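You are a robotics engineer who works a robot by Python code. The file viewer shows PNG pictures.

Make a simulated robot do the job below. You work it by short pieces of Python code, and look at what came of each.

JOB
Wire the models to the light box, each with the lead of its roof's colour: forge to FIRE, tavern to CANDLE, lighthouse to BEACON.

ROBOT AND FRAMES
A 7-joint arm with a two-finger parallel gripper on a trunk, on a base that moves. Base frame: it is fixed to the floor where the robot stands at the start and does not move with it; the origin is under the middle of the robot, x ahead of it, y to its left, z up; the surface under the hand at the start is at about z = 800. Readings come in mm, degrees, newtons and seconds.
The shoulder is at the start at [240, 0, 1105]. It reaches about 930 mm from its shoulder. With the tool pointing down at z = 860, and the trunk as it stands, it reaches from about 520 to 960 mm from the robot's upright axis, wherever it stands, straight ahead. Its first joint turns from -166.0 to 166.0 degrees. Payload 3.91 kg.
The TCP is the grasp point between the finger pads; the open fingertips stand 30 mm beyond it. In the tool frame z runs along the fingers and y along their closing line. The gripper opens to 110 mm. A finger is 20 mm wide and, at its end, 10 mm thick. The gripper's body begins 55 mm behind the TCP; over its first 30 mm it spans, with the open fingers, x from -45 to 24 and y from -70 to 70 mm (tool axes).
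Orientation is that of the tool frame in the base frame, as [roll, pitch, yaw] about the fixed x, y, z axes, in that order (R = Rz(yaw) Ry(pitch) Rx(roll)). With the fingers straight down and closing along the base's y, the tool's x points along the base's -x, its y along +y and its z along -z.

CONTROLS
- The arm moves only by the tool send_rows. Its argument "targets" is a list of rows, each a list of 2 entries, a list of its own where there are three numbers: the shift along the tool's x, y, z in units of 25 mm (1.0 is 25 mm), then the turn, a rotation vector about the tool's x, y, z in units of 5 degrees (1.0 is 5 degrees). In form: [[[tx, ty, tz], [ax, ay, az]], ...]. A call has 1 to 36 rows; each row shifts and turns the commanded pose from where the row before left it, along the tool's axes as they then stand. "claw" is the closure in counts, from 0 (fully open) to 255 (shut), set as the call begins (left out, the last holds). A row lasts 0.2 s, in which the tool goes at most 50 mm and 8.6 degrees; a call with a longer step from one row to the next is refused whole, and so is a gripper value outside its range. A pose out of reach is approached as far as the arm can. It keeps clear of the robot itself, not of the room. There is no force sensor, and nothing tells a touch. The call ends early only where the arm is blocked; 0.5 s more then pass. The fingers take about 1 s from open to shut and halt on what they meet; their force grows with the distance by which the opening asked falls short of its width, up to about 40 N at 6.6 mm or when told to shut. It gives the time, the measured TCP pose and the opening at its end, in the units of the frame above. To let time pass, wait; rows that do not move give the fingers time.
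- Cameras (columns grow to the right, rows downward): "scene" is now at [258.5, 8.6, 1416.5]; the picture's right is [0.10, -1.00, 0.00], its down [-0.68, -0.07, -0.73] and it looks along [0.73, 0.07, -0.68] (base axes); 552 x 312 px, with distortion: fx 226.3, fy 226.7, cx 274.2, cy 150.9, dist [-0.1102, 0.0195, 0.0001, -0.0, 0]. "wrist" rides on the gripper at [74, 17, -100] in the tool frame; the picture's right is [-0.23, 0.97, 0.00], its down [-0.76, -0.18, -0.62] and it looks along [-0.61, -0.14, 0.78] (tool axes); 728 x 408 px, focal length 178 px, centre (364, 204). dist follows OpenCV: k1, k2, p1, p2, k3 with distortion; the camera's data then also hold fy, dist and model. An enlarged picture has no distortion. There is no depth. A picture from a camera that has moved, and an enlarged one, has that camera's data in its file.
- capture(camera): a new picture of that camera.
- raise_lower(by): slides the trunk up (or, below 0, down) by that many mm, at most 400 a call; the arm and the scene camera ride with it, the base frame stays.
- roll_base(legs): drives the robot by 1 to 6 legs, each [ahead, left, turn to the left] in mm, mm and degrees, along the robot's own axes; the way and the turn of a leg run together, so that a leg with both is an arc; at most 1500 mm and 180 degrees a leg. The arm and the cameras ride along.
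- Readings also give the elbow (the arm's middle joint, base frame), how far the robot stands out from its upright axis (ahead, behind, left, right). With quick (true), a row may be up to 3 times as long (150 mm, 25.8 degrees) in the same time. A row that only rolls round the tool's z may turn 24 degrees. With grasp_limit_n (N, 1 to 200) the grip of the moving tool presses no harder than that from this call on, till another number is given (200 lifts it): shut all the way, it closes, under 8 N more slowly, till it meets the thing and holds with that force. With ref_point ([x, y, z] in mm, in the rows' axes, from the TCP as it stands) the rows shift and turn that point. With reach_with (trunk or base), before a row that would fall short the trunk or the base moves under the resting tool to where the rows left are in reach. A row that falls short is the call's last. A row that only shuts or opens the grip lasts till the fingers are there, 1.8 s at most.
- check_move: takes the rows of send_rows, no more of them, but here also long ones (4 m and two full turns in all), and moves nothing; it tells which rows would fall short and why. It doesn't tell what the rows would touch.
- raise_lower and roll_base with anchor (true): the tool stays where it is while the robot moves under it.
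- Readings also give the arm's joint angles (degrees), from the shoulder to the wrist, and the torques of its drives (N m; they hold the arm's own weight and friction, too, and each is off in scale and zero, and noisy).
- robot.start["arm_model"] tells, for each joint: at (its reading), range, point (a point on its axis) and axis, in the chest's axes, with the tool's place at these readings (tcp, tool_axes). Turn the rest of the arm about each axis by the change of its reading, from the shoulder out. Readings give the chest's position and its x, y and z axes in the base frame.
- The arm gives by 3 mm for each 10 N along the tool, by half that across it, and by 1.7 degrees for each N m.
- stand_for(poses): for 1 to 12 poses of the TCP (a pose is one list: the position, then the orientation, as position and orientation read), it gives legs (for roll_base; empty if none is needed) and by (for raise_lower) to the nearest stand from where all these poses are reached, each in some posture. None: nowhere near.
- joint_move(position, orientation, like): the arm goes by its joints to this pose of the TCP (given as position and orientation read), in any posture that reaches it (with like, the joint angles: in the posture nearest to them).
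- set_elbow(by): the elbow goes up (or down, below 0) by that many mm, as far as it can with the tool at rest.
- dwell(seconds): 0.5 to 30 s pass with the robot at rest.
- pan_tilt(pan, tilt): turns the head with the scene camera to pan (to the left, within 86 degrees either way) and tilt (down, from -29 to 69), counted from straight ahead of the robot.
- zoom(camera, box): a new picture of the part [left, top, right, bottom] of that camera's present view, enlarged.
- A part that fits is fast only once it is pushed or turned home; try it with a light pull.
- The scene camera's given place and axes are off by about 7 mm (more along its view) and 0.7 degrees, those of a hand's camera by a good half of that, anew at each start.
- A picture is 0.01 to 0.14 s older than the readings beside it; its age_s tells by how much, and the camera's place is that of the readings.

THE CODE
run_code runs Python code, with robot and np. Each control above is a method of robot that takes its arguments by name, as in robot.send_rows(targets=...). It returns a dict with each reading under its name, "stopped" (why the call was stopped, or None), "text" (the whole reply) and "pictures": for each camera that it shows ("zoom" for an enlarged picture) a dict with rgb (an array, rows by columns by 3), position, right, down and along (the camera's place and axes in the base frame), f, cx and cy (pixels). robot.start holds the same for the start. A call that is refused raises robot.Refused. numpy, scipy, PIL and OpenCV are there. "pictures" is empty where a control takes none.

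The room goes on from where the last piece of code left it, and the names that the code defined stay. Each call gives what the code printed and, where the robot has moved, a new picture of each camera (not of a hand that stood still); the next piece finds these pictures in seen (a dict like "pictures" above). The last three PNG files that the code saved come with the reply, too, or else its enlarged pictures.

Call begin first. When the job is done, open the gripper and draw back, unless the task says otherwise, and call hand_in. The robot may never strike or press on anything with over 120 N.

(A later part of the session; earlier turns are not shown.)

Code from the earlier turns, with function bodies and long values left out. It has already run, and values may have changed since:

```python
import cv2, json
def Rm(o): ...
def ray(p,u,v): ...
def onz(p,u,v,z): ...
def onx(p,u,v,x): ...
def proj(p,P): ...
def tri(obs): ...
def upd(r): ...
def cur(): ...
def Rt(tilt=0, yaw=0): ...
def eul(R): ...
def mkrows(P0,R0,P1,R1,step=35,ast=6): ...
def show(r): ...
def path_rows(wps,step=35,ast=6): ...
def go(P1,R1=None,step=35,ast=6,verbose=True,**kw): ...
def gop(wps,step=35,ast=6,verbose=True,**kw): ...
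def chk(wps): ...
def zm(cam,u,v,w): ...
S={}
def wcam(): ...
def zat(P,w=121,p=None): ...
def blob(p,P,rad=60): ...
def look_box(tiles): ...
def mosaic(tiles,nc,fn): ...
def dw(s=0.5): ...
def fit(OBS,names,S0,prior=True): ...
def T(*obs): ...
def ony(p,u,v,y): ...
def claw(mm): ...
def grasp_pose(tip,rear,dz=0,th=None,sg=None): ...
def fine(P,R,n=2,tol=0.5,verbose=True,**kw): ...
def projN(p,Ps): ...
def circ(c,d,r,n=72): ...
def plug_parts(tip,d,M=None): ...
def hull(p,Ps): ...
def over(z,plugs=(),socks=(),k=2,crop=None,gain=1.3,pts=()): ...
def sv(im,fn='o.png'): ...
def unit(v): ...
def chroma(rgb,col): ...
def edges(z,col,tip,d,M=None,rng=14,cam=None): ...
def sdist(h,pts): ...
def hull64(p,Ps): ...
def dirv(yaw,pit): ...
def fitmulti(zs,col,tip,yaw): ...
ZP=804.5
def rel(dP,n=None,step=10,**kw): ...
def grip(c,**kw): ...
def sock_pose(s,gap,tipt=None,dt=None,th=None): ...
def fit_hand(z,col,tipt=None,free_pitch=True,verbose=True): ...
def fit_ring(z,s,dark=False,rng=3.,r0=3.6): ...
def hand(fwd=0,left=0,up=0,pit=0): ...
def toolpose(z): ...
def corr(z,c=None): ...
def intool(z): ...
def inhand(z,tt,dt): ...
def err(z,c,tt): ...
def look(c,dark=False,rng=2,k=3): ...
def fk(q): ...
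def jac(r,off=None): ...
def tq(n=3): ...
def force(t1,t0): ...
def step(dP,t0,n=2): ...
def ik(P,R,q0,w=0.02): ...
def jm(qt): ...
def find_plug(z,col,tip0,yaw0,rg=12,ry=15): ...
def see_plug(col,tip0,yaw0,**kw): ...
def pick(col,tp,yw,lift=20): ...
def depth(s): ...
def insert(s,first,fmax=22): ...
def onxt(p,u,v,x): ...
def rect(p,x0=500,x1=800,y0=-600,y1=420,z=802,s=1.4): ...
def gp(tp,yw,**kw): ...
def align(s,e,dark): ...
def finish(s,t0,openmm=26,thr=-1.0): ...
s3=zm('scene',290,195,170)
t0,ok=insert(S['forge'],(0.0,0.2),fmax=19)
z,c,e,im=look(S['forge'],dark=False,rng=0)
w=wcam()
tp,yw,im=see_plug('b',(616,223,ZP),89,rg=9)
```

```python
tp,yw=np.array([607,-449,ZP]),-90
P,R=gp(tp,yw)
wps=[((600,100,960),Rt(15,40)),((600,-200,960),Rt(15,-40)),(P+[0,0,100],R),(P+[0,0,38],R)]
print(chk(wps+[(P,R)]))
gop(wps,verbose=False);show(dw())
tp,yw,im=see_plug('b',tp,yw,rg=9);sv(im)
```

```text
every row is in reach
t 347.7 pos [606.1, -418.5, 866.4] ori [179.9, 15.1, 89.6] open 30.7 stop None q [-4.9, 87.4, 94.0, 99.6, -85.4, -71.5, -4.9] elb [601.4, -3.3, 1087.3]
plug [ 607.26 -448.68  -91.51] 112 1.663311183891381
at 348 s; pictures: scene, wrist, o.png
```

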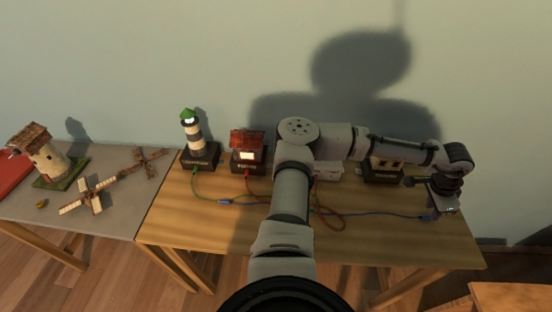

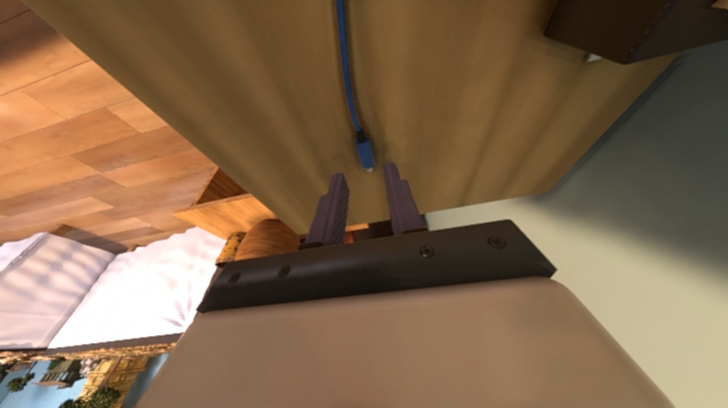

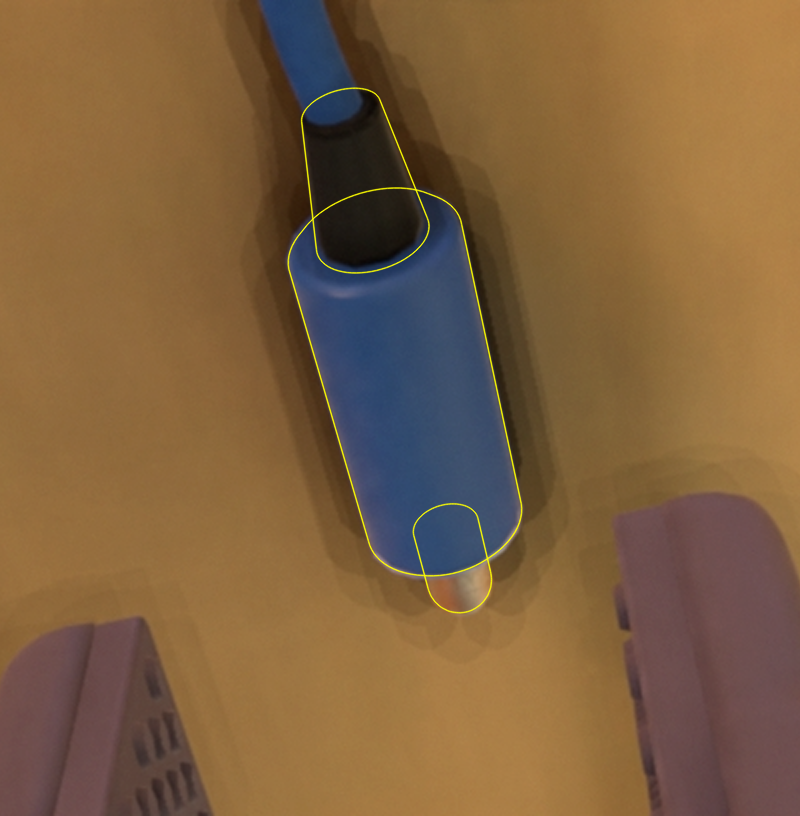

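```python
za,zb=pick('b',tp,yw,lift=12)
rel([-5,-55,0],step=8);dw()
sc=robot.capture(camera='scene')['pictures']['scene'];s3=zm('scene',240,190,110);sv(cv2.resize(s3['rgb'],None,fx=2,fy=2,interpolation=cv2.INTER_CUBIC),'s.png')
```

```text
plug [ 607.04 -449.02  -91.43] 104 1.182997985739187
t 352.1 pos [608.9, -415.6, 831.7] ori [180.0, 15.2, 88.7] open 30.7 stop None q [-5.1, 84.2, 96.3, 98.4, -82.6, -69.5, -2.8] elb [601.7, -2.9, 1065.4]
goal [ 607.86 -416.55  830.58] F [-0.27 -2.02 -5.57]
t 353.8 pos [608.5, -415.4, 831.7] ori [180.0, 15.3, 88.6] open 11.3 stop None q [-5.2, 84.1, 96.3, 98.6, -82.6, -69.4, -2.7] elb [598.5, -3.6, 1067.2]
up est -1.0460866875498809
opening 11.3
at 357 s; pictures: scene, wrist, o.png, s.png
```

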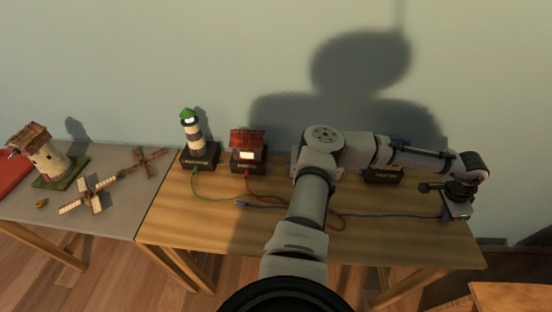

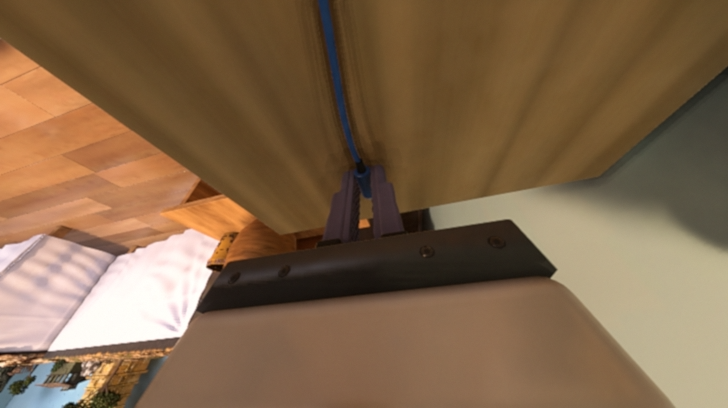

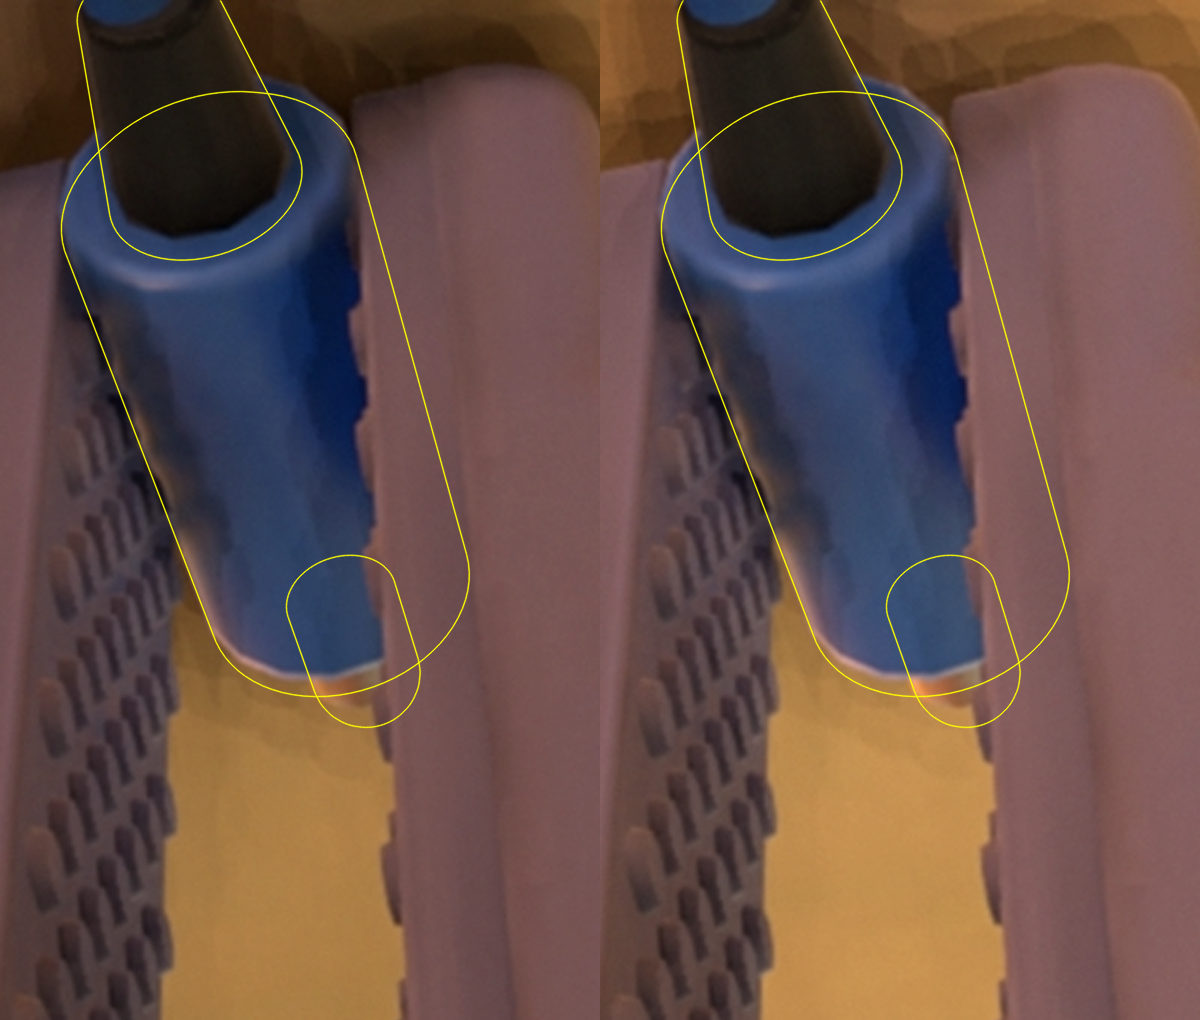

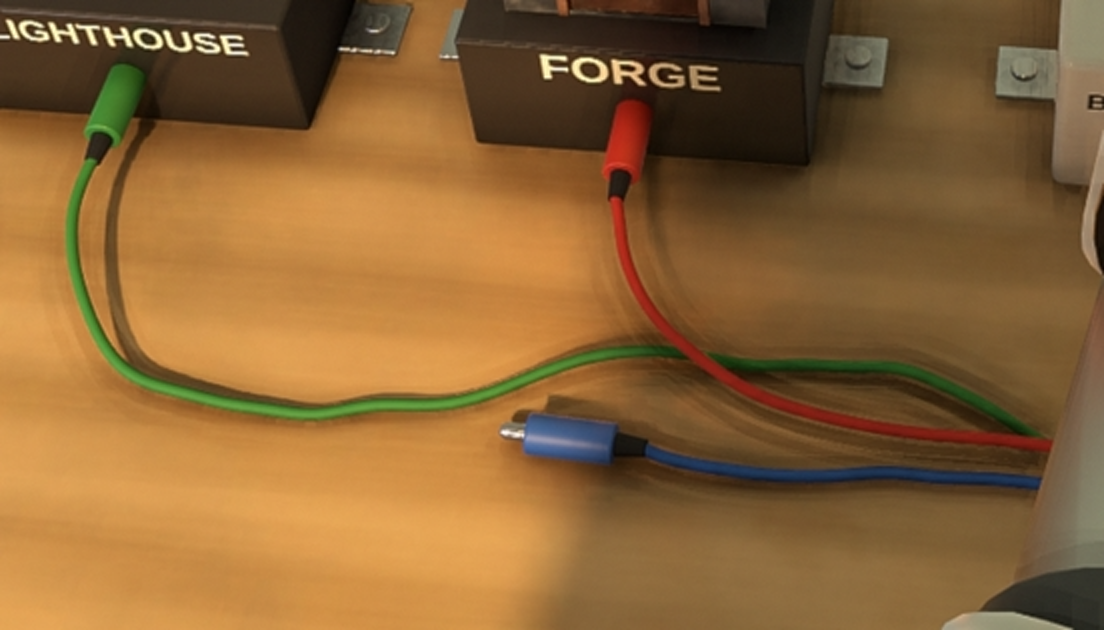

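```python
tt,dt=hand(-0.5,0.1,-0.4,1.2)
S['tavern']=np.array([731.8,-313.3,823.2])
P1,R1=sock_pose(S['tavern']+[0,5,0],18,tt)
wps=[((615,-430,860),Rt(15,-55)),((640,-370,865),Rt(15,-15)),((660,-310,860),R1),(P1,R1)]
print(chk(wps))
gop(wps,step=16,verbose=False);show(dw())
z,c,e,im=look(S['tavern'],dark=False,rng=3);sv(im)
```

```text
every row is in reach
t 362.3 pos [681.1, -309.9, 850.1] ori [179.8, 15.2, 180.0] open 11.3 stop None q [-13.2, 89.8, 96.9, 104.0, -72.9, -84.0, -92.7] elb [597.0, 47.6, 1091.1]
ring [ 731.8 -314.6  823.1] 37.5 err [18.7  -5.52  0.12] err vs prior [18.7  -4.22  0.22] tool [ 681.02 -309.34  849.89]
at 362 s; pictures: scene, wrist, o.png
```

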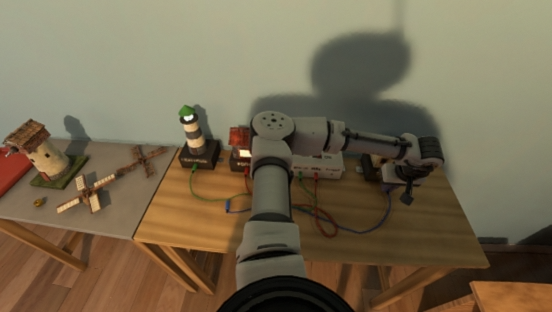

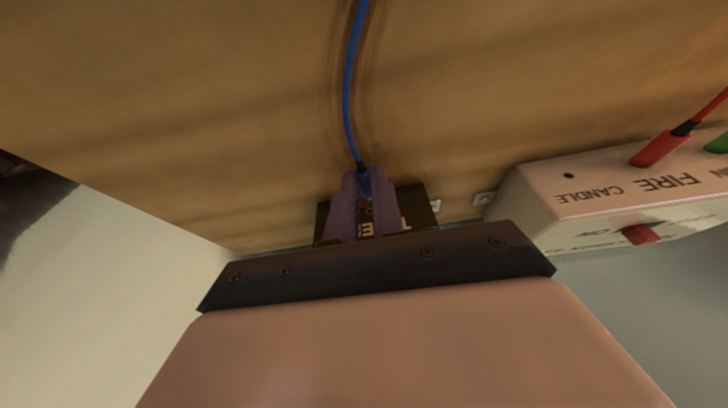

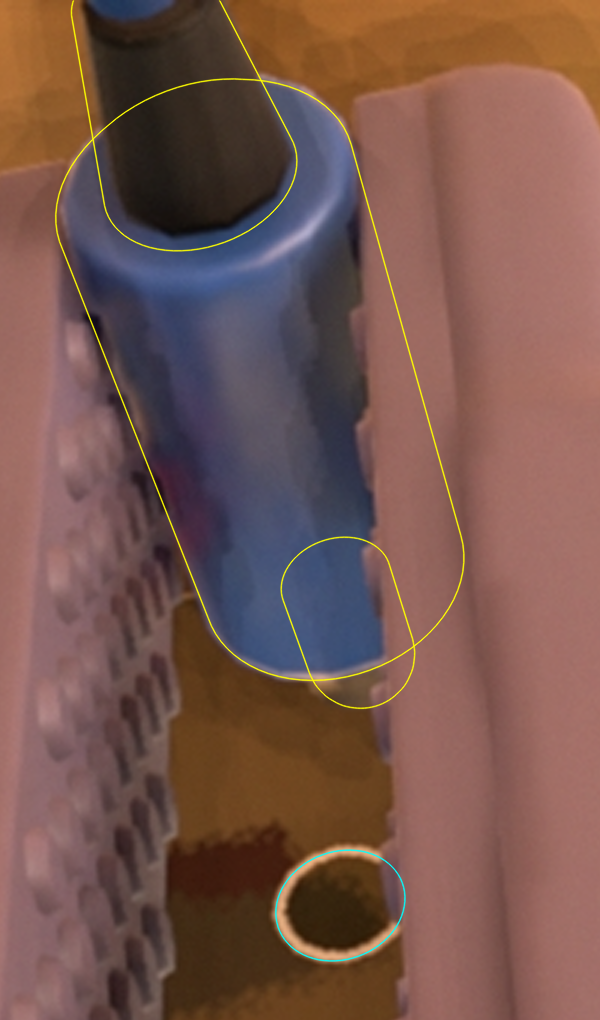

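```python
S['tavern'][1]=-314.2
e=align(S['tavern'],e,False)
```

```text
ring [ 731.8  -314.25  823.95] 19.1 err [ 9.34 -0.27  0.49] err vs prior [ 9.34 -0.22 -0.26] tool [ 690.41 -314.14  850.4 ]
ring [ 731.8  -314.    823.85] 14.3 err [3.14 0.53 0.09] err vs prior [ 3.14  0.33 -0.56] tool [ 696.59 -314.73  850.67]
at 365 s; pictures: scene, wrist, o.png
```

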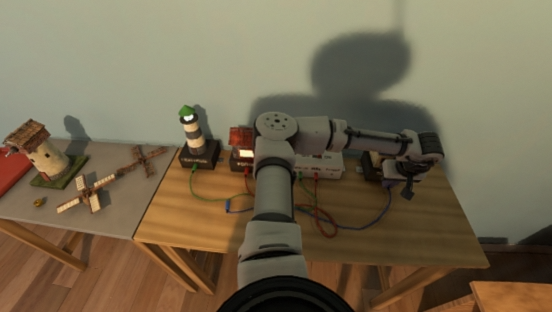

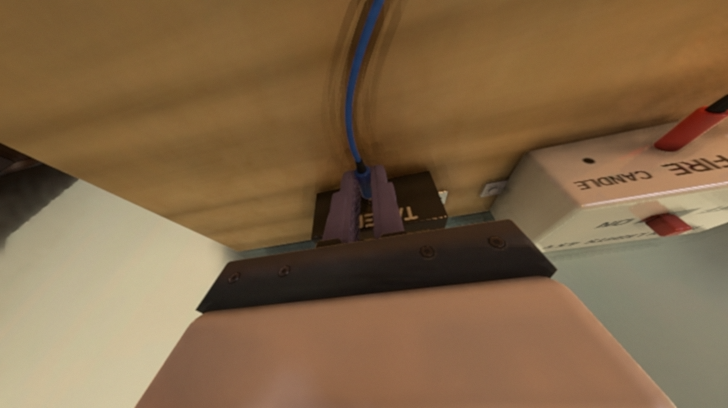

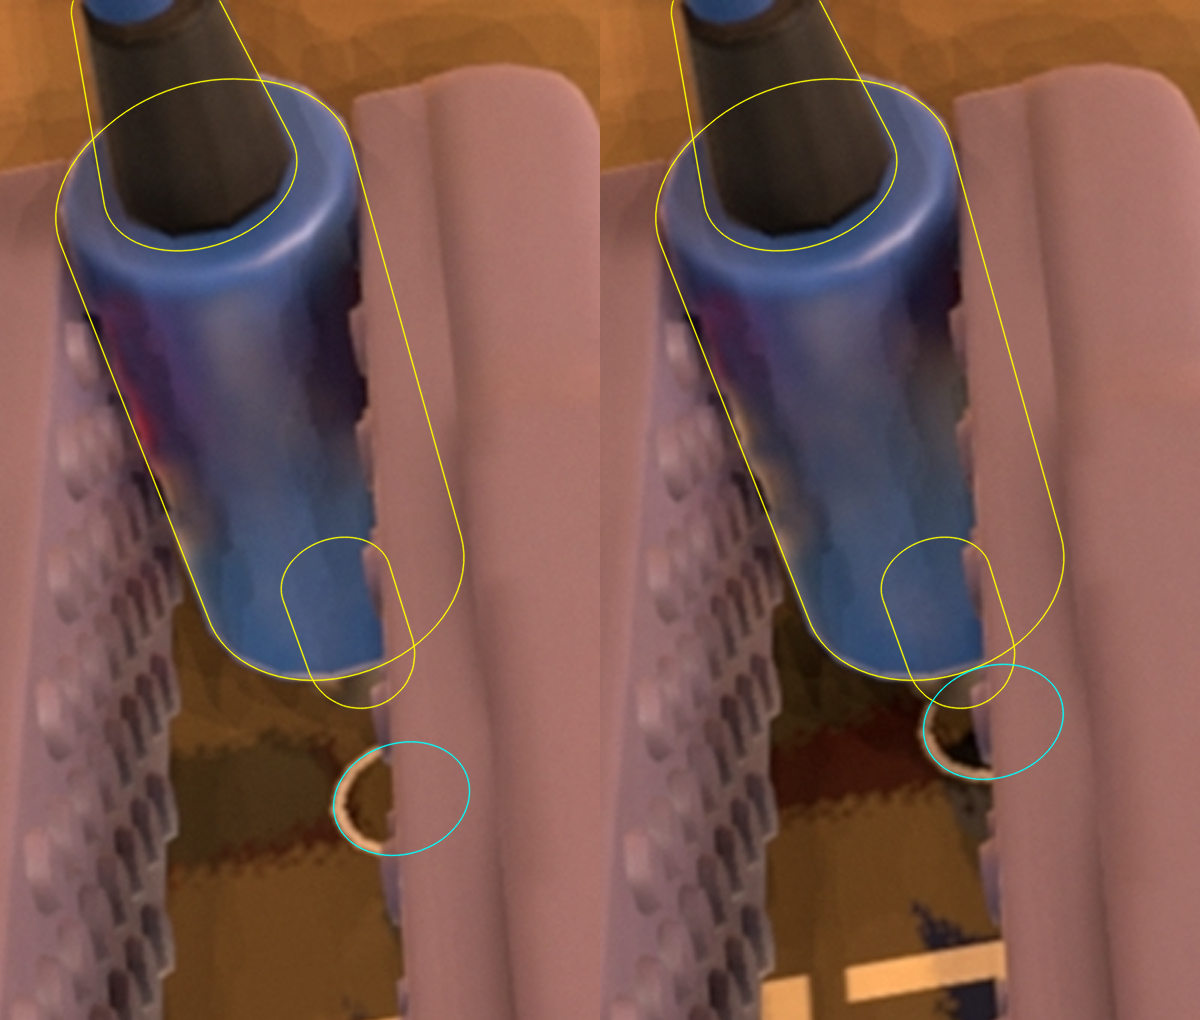

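```python
t0,ok=insert(S['tavern'],(0.3,0.1),fmax=19)
z,c,e,im=look(S['tavern'],dark=False,rng=0);sv(im)
```

```text
start depth -2.2
pos [699.7, -313.8, 851.0] [179.8, 15.1, 180.0] open 11.3 F [ 0.3  -0.13 -0.64]
   depth -0.1
pos [701.8, -313.7, 850.7] [179.8, 15.0, 180.0] open 11.3 F [ 2.15  0.44 -0.28]
   depth 2.0
pos [702.9, -313.4, 851.6] [179.7, 14.8, -180.0] open 11.3 F [ 3.14 -1.62  0.18]
   depth 3.0
pos [704.3, -312.8, 851.9] [179.9, 14.7, -179.9] open 11.3 F [ 4.43 -0.28  0.45]
   depth 4.3
pos [705.0, -314.3, 851.1] [179.6, 14.6, -179.8] open 11.3 F [ 6.07 -2.15  0.98]
   depth 5.0
pos [707.7, -313.7, 852.1] [179.6, 14.7, -179.8] open 11.3 F [ 5.32 -1.9   0.62]
   depth 7.7
pos [709.3, -313.1, 851.3] [179.6, 14.6, -179.9] open 11.3 F [ 5.74 -2.1   0.05]
   depth 9.3
pos [709.4, -313.1, 851.4] [179.6, 14.5, -179.9] open 11.3 F [ 9.94 -2.94 -1.94]
   depth 9.3
pos [709.5, -313.1, 851.5] [179.5, 14.1, -180.0] open 11.3 F [13.17 -3.34 -1.4 ]
   depth 9.3
pos [709.6, -313.1, 851.6] [179.5, 14.1, 179.9] open 11.3 F [17.01 -3.5  -0.98]
   depth 9.4
pos [709.7, -314.2, 851.1] [179.4, 13.6, 179.8] open 11.3 F [21.6  -4.25 -0.2 ]
   depth 9.2
ring [ 731.8 -313.9  822.9] -1.7 err [-9.63  0.12 -1.12] err vs prior [-9.63 -0.18 -0.82] tool [ 710.11 -314.37  851.8 ]
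at 385 s; pictures: scene, wrist, o.png
```

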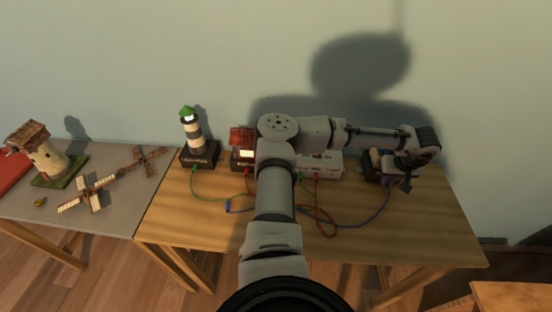

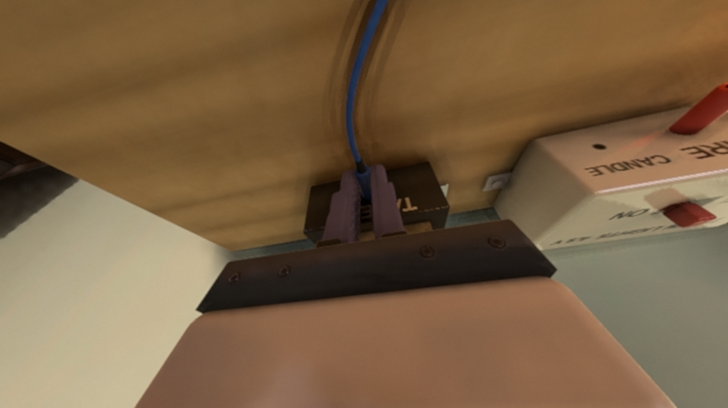

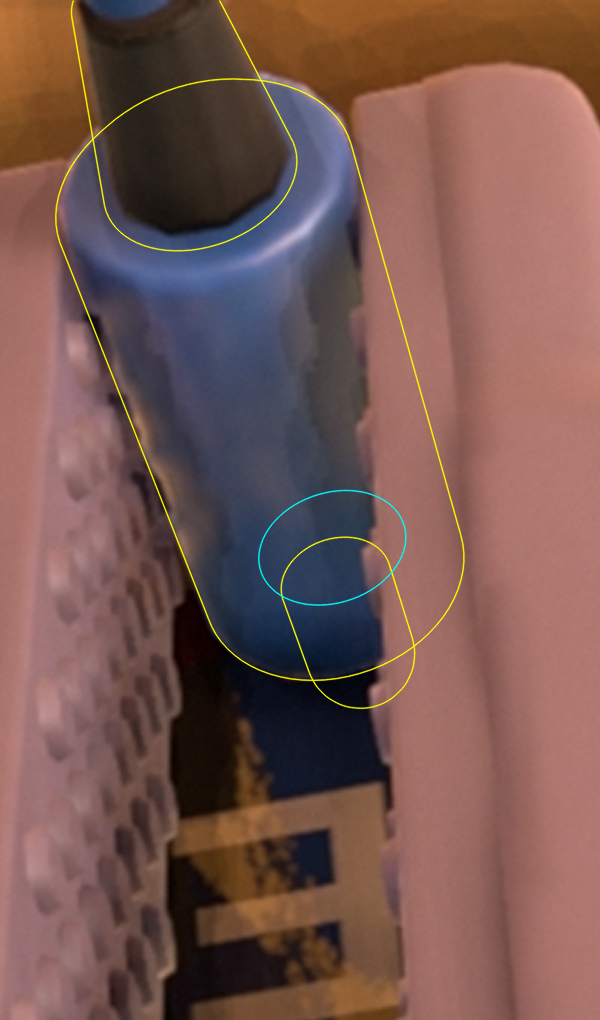

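```python
finish(S['tavern'],t0)
gop([((640,-280,950),Rt(15,0)),((580,0,960),Rt(5,0)),((570,170,920),Rt(5,0))],verbose=False,claw=claw(30));show(dw())
w=wcam();sv(rect(w,x0=450,y0=-150,y1=400,s=2),'r.png')
sc=robot.capture(camera='scene')['pictures']['scene'];s3=zm('scene',300,200,220);sv(cv2.resize(s3['rgb'],None,fx=2,fy=2,interpolation=cv2.INTER_CUBIC),'s.png')
```

```text
pos [709.2, -314.0, 850.7] [179.6, 14.5, 179.9] open 11.3 F [ 8.88 -0.15 -1.59]
pos [709.2, -314.0, 850.7] [179.7, 14.6, 179.9] open 11.3 F [ 7.14 -0.15  0.26]
pos [708.1, -312.9, 851.3] [179.8, 14.8, 179.8] open 11.3 F [3.7  0.38 0.11]
pos [708.1, -312.9, 851.2] [179.8, 14.9, 180.0] open 11.3 F [2.38 0.37 0.  ]
pos [708.0, -312.9, 851.1] [179.8, 15.0, 180.0] open 11.3 F [0.37 0.23 0.39]
pos [707.8, -312.9, 851.0] [179.8, 15.5, -179.9] open 11.3 F [-3.39  0.4  -0.36]
depth under pull 8.2
pos [708.4, -313.0, 851.5] [179.6, 14.4, 179.9] open 11.3 F [10.34 -3.46  0.49]
pos [708.4, -313.0, 851.5] [179.6, 14.4, 179.9] open 11.3 F [12.17 -3.96 -1.05]
pos [708.5, -313.1, 851.6] [179.5, 13.9, 179.9] open 11.3 F [15.68 -3.98 -1.18]
depth pressed 8.2
pos [708.3, -313.1, 851.4] [179.5, 14.4, -180.0] open 11.3 F [ 7.83 -3.18  1.82]
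pos [708.1, -312.9, 851.2] [179.8, 15.0, 179.8] open 11.3 F [ 3.26 -1.14 -1.39]
t 410.7 pos [570.3, 167.7, 917.8] ori [179.9, 5.2, -180.0] open 30.4 stop None q [-94.2, 84.4, 85.2, 132.6, -85.8, -93.2, -37.9] elb [249.5, 361.0, 1078.6]
at 411 s; pictures: scene, wrist, r.png, s.png
```

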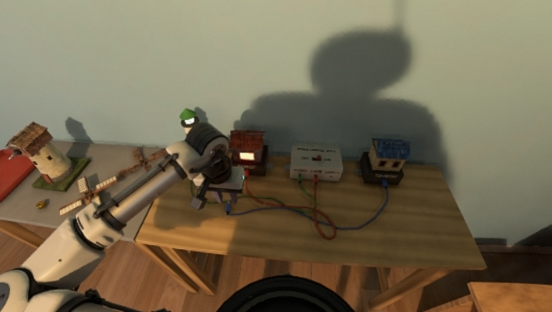

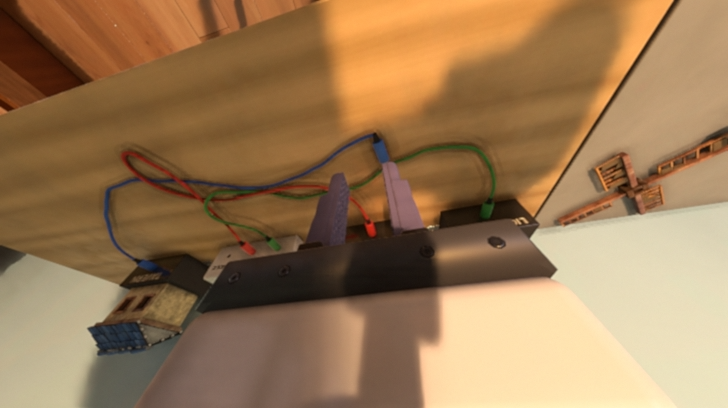

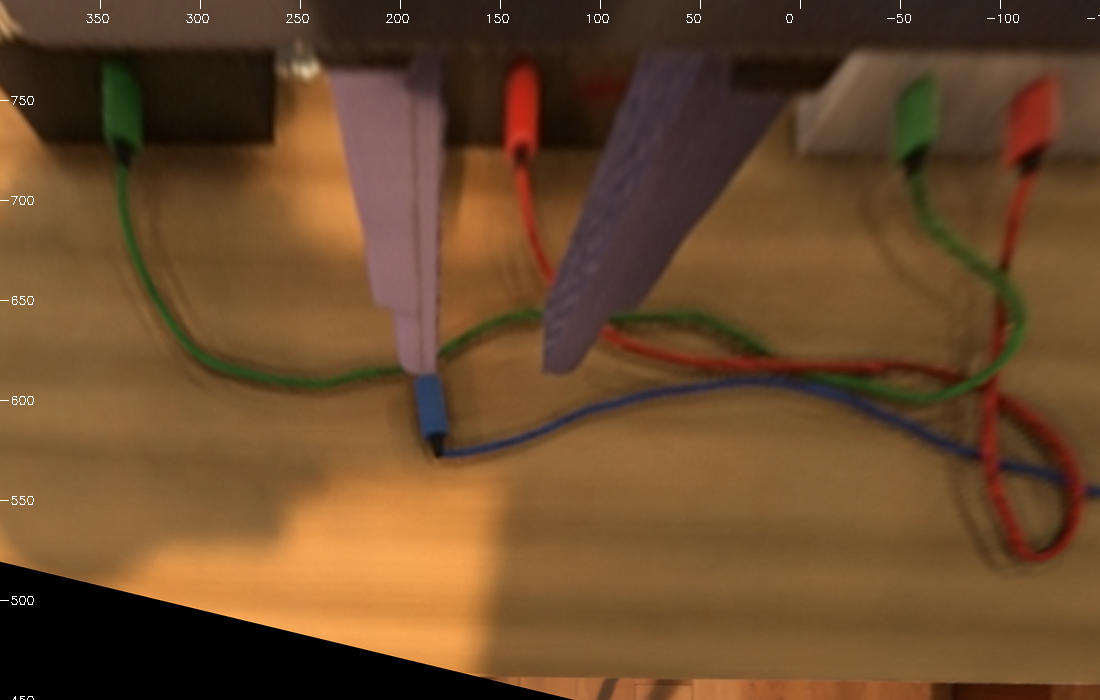

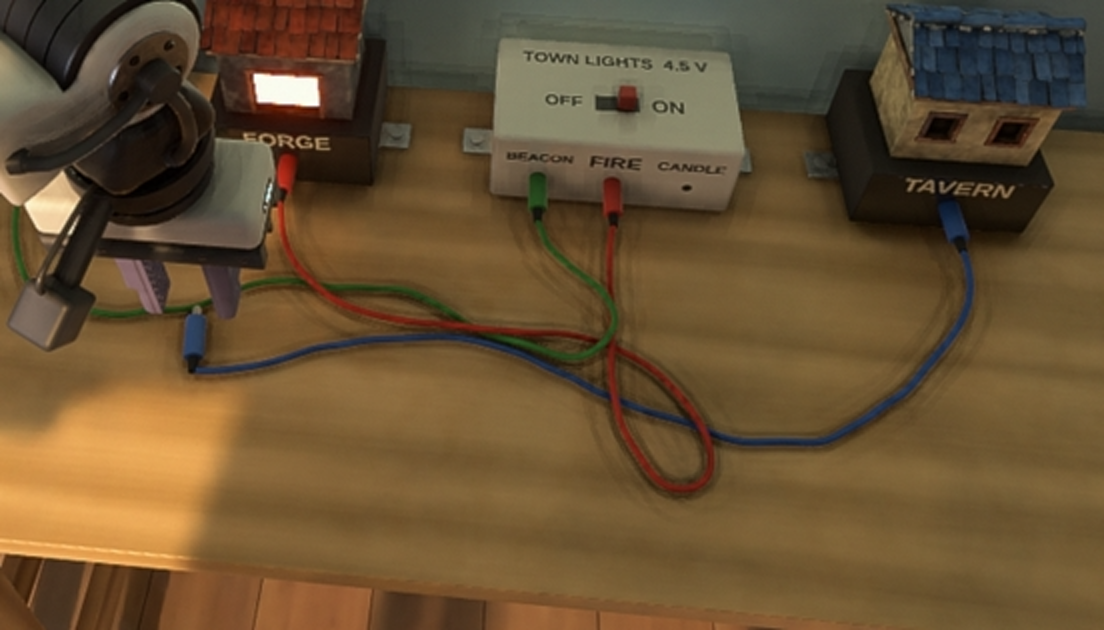

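```python
tp,yw=np.array([621,187,ZP]),6
P,R=gp(tp,yw);print(chk([(P+[0,0,38],R),(P,R)]))
go(P+[0,0,38],R,step=20,verbose=False);show(dw())
tp,yw,im=see_plug('b',tp,yw,rg=9);sv(im)
```

```text
every row is in reach
t 412.2 pos [589.7, 184.0, 871.0] ori [-179.9, 14.6, -173.8] open 30.4 stop None q [-98.2, 79.8, 92.0, 133.6, -71.6, -84.4, -41.4] elb [224.5, 355.8, 1038.1]
plug [619.19 189.99   9.28] 111 1.2987292124710337
at 412 s; pictures: scene, wrist, o.png
```

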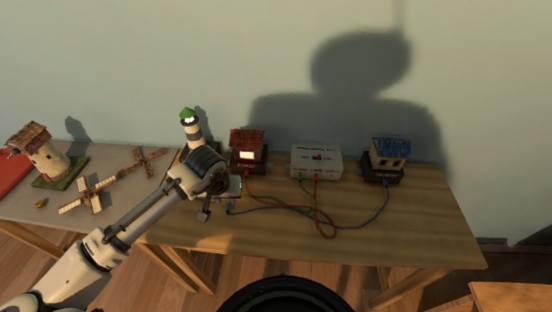

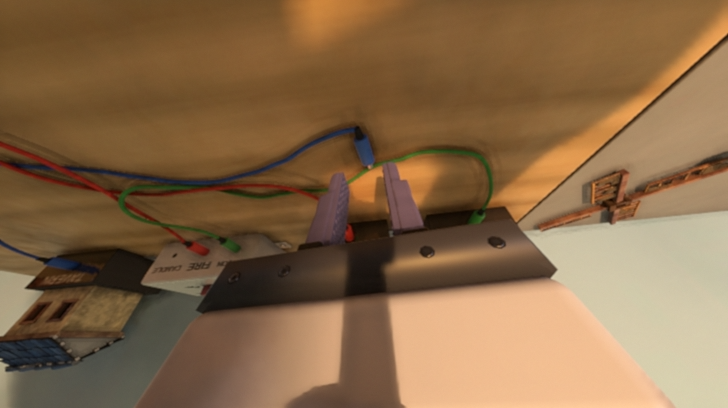

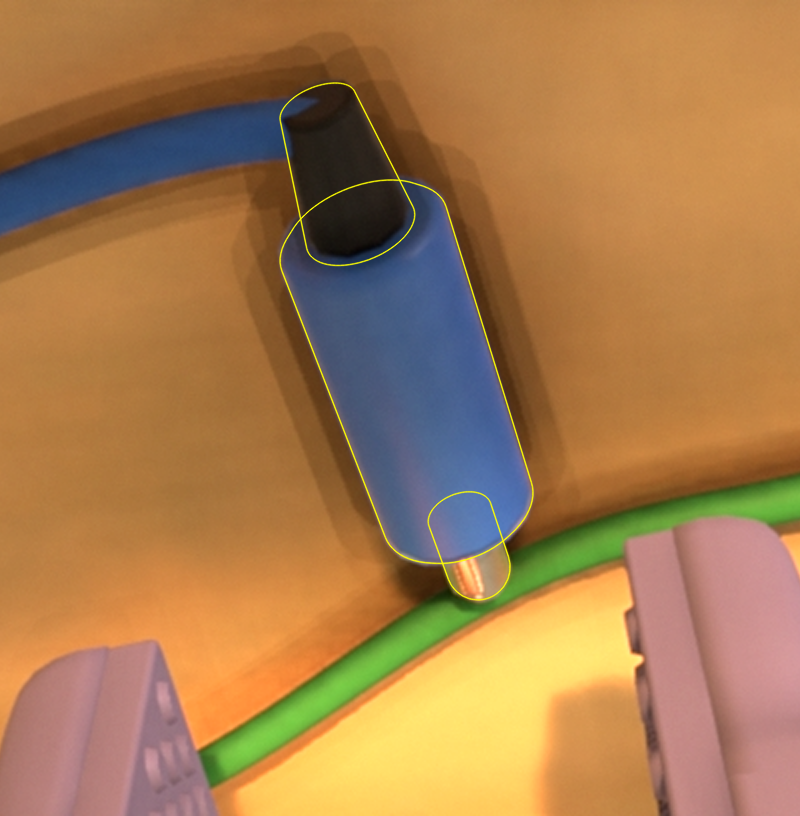

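```python
za,zb=pick('b',tp,yw,lift=20)
```

```text
plug [619.69 189.35   9.25] 112 0.48080694684421843
t 416.5 pos [587.3, 184.9, 831.6] ori [-179.9, 15.1, -171.1] open 30.4 stop None q [-99.4, 76.7, 97.8, 133.1, -64.7, -82.4, -43.4] elb [218.7, 350.5, 1018.1]
goal [587.62 184.13 830.58] F [-1.02 -0.1  -4.24]
t 418.1 pos [586.2, 183.9, 832.5] ori [-179.8, 15.2, -171.1] open 11.3 stop None q [-99.4, 76.6, 97.8, 133.1, -64.6, -82.4, -43.4] elb [215.9, 350.9, 1017.3]
up est -1.2582835122030005
opening 11.3
at 419 s; pictures: scene, wrist, o.png
```

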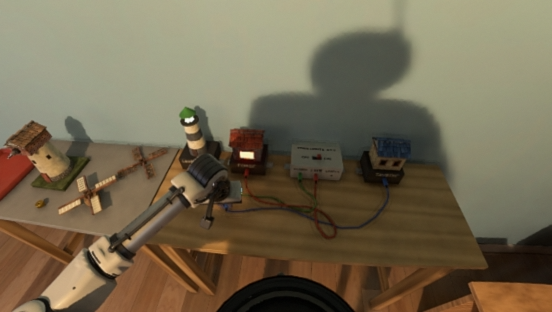

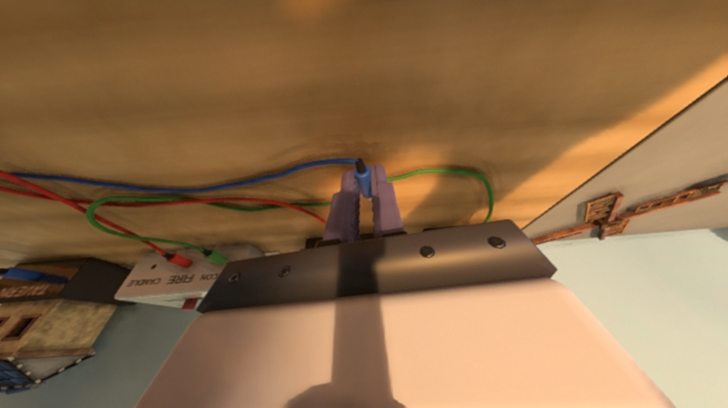

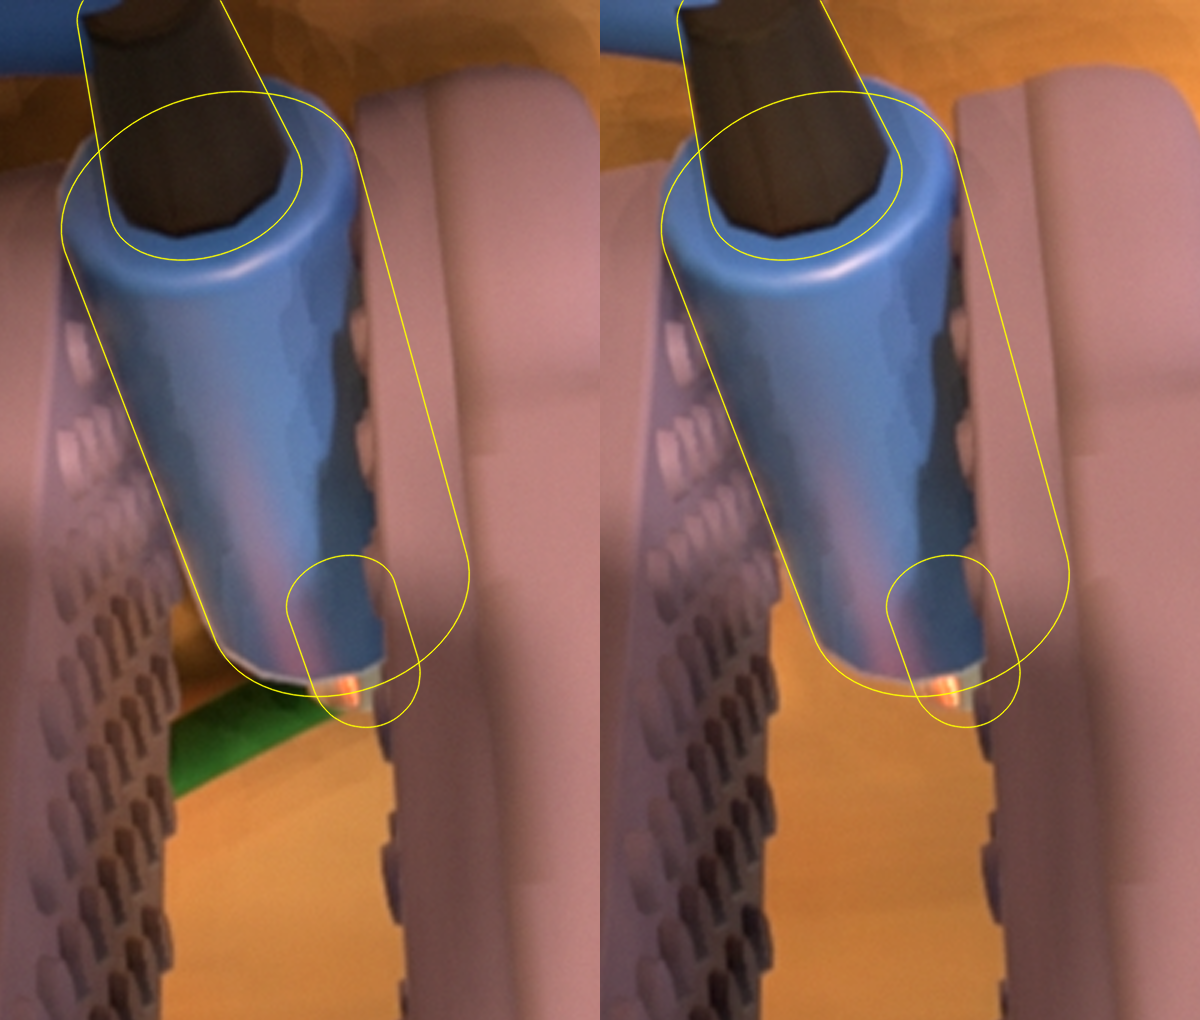

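```python
tt,dt=hand(-0.6,0.1,-0.4,0.7)
R1=Rt(15,0)
wps=[((575,160,900),R1),((580,90,940),R1),((590,-20,930),R1),((620,-115,900),R1)]
print(chk(wps))
gop(wps,step=16,verbose=False);show(dw())
sc=robot.capture(camera='scene')['pictures']['scene'];s3=zm('scene',300,200,220);sv(cv2.resize(s3['rgb'],None,fx=2,fy=2,interpolation=cv2.INTER_CUBIC),'s.png')
```

```text
every row is in reach
t 425.2 pos [620.4, -115.7, 900.5] ori [179.9, 14.9, -179.6] open 11.3 stop None q [-47.4, 85.4, 88.7, 133.8, -72.6, -93.2, -85.6] elb [510.1, 238.6, 1074.2]
at 425 s; pictures: scene, wrist, s.png
```

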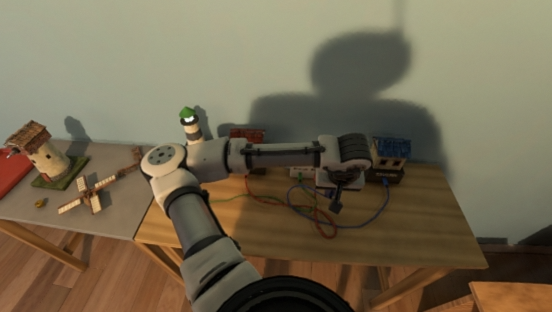

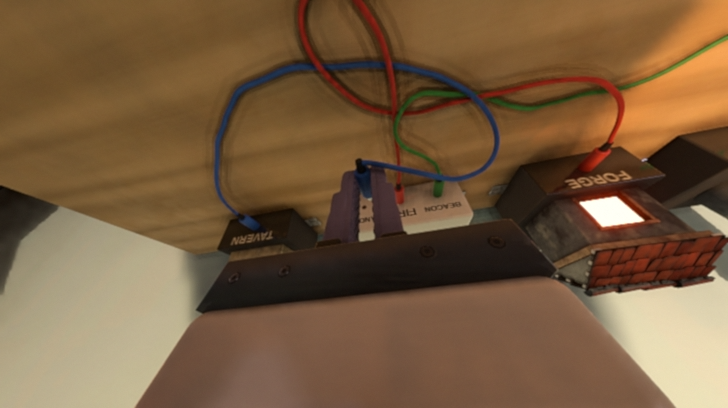

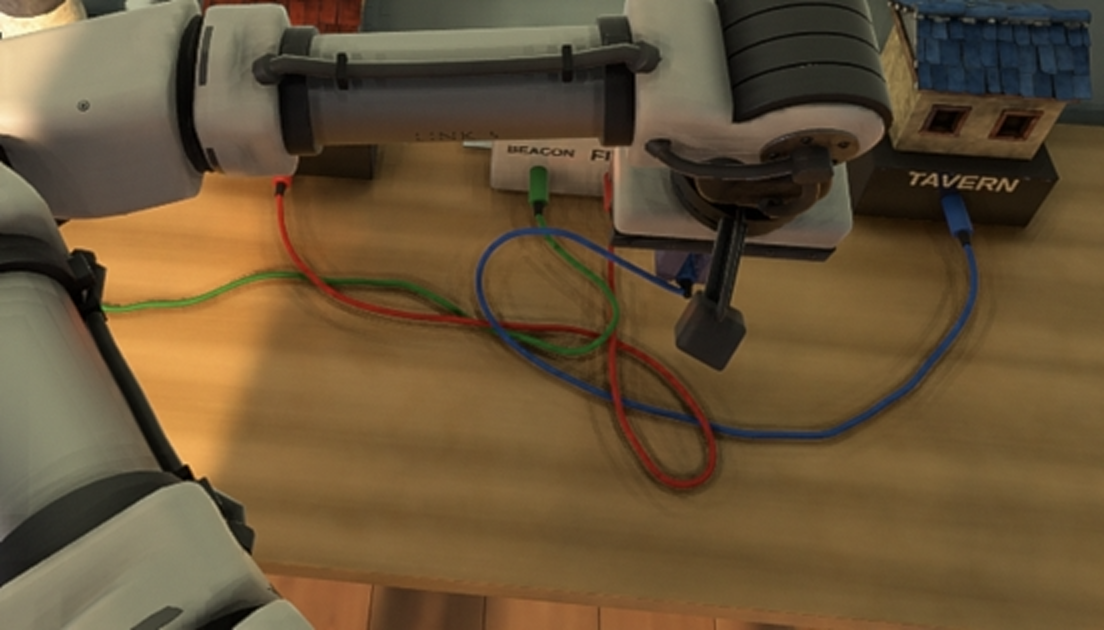

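```python
P1,R1=sock_pose(S['candle']+[0,5,0],18,tt)
gop([((650,-133,870),R1),(P1,R1)],step=12,verbose=False);show(dw())
z,c,e,im=look(S['candle'],dark=True,rng=3);sv(im)
```

```text
t 427.7 pos [681.8, -129.7, 850.3] ori [179.9, 15.1, 179.8] open 11.3 stop None q [-42.9, 81.6, 94.9, 121.4, -65.5, -87.4, -78.9] elb [524.2, 215.5, 1052.2]
ring [ 731.68 -135.53  823.93] 38.8 err [18.72 -6.35  1.19] err vs prior [18.72 -7.3   0.14] tool [ 681.06 -129.22  849.51]
at 428 s; pictures: scene, wrist, o.png
```

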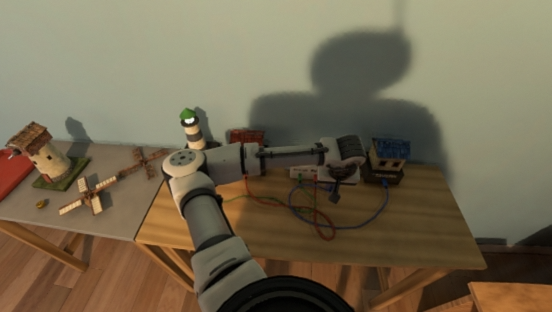

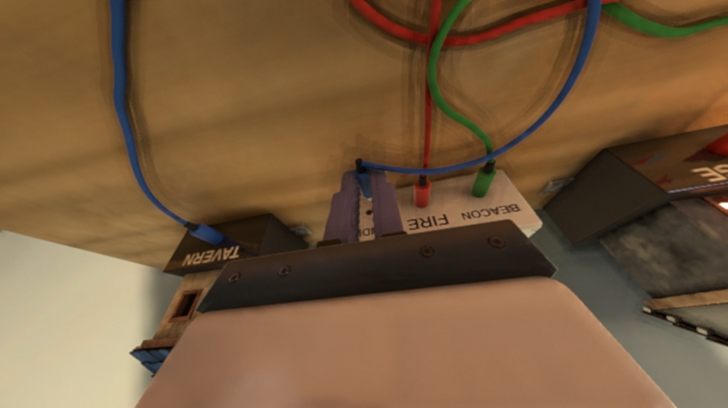

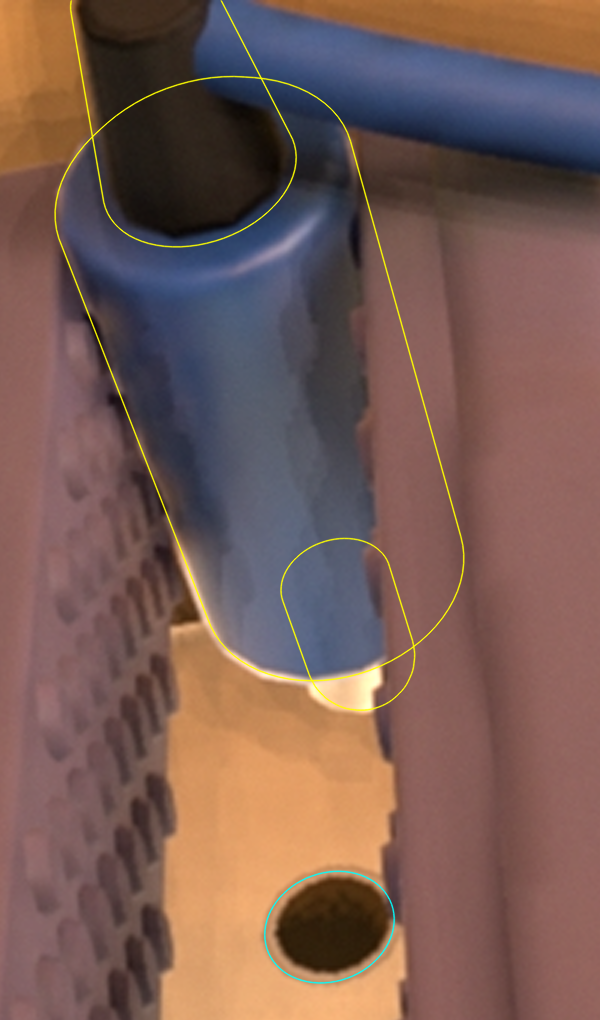

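```python
S['candle']=np.array([732.0,-136.0,823.2])
e=e+[0.3,0,-0.25]
e=align(S['candle'],e,True)
```

```text
ring [ 732.  -135.4  824.7] 14.6 err [7.73 0.32 0.95] err vs prior [ 7.73 -0.28 -0.55] tool [ 692.35 -135.76  850.5 ]
ring [ 732.   -136.05  824.2 ] 17.7 err [4.58 0.25 0.31] err vs prior [ 4.58  0.3  -0.69] tool [ 695.51 -136.33  850.66]
at 430 s; pictures: scene, wrist, o.png
```

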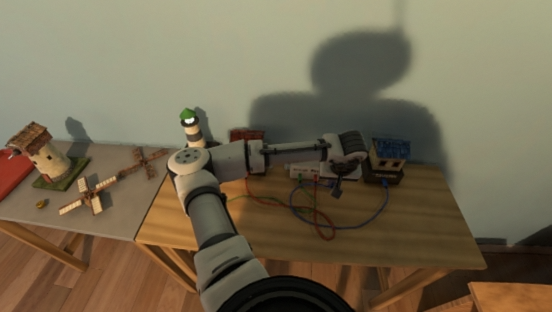

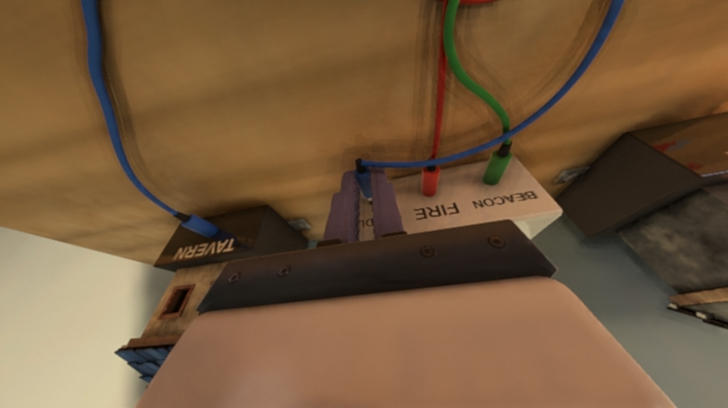

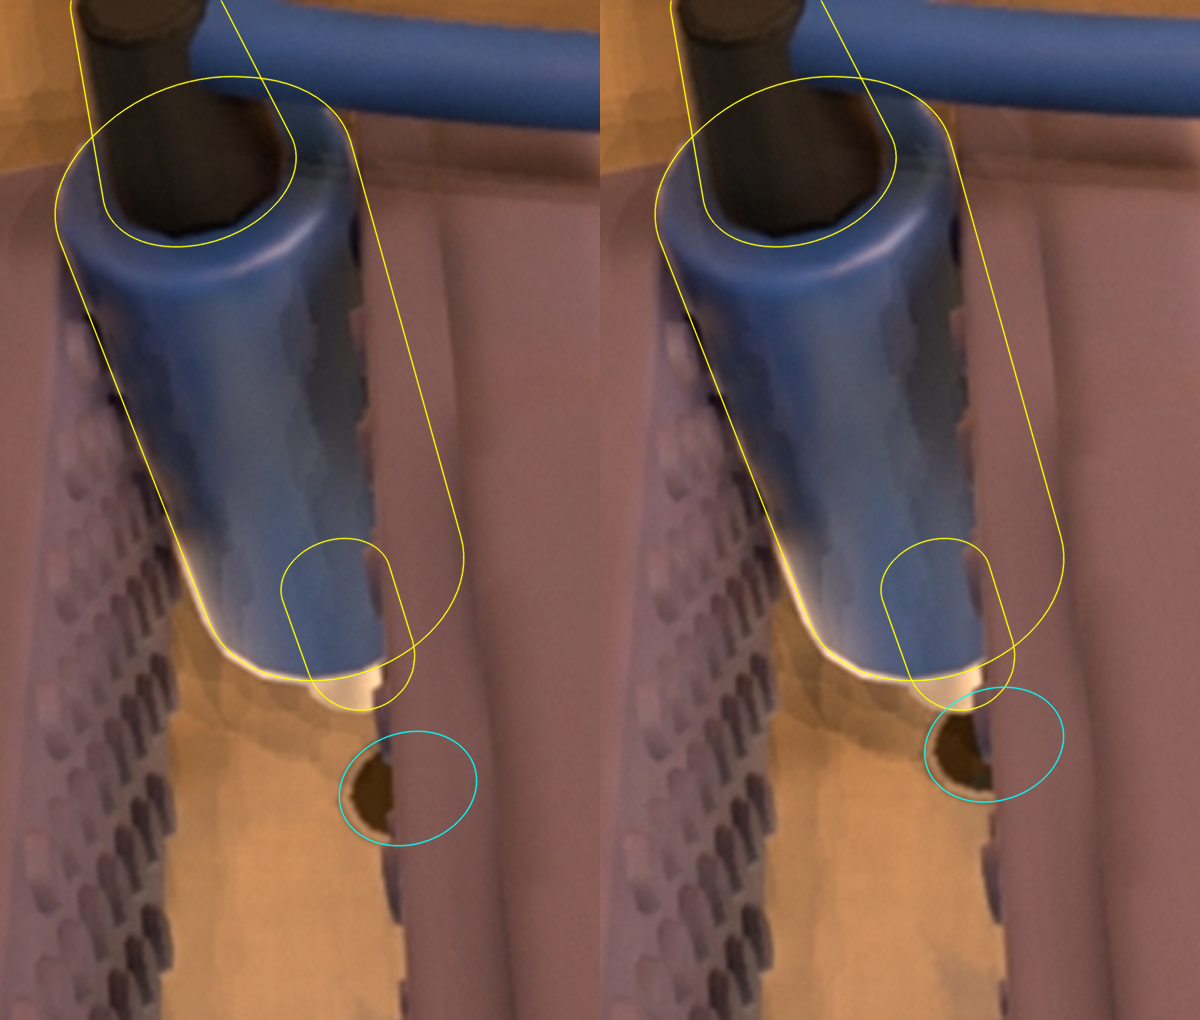

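```python
t0,ok=insert(S['candle'],(0.1,0.2),fmax=19)
z,c,e,im=look(S['candle'],dark=True,rng=0);sv(im)
```

```text
start depth -3.8
pos [698.9, -135.9, 850.7] [179.9, 15.1, 179.8] open 11.3 F [ 0.43  0.01 -0.66]
   depth -1.2
pos [701.2, -134.6, 850.3] [179.8, 15.0, 179.9] open 11.3 F [ 1.66 -2.04 -1.01]
   depth 1.1
pos [702.6, -135.0, 849.6] [179.9, 14.9, 179.8] open 11.3 F [ 2.34 -0.71 -0.25]
   depth 2.4
pos [703.8, -135.6, 851.3] [179.9, 14.9, 179.8] open 11.3 F [ 3.41 -1.26 -1.62]
   depth 3.6
pos [705.1, -136.0, 851.1] [179.6, 14.8, 179.9] open 11.3 F [ 5.86 -3.22 -1.85]
   depth 4.9
pos [706.6, -135.0, 851.2] [179.6, 14.7, 179.9] open 11.3 F [ 7.52 -2.76 -1.58]
   depth 6.3
pos [708.7, -135.9, 851.3] [179.7, 14.8, 179.9] open 11.3 F [ 5.51 -2.13 -1.71]
   depth 8.5
pos [710.3, -134.6, 850.4] [179.6, 14.5, 179.7] open 11.3 F [ 5.68 -2.25  1.59]
   depth 10.0
pos [710.4, -134.8, 850.5] [179.6, 14.4, 179.8] open 11.3 F [10.92 -4.73 -1.64]
   depth 10.0
pos [710.5, -134.7, 850.5] [179.6, 14.2, 179.7] open 11.3 F [13.72 -3.45 -0.33]
   depth 10.0
pos [710.7, -134.7, 850.7] [179.6, 13.7, 179.7] open 11.3 F [17.57 -4.03  0.39]
   depth 10.0
pos [711.6, -135.3, 850.8] [179.4, 13.4, 179.7] open 11.3 F [20.59 -6.3   3.04]
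   depth 10.7
ring [ 732.  -136.3  823.5] 0.8 err [-10.33  -1.28   0.05] err vs prior [-10.33  -0.98  -0.25] tool [ 711.23 -135.33  851.15]
at 452 s; pictures: scene, wrist, o.png
```

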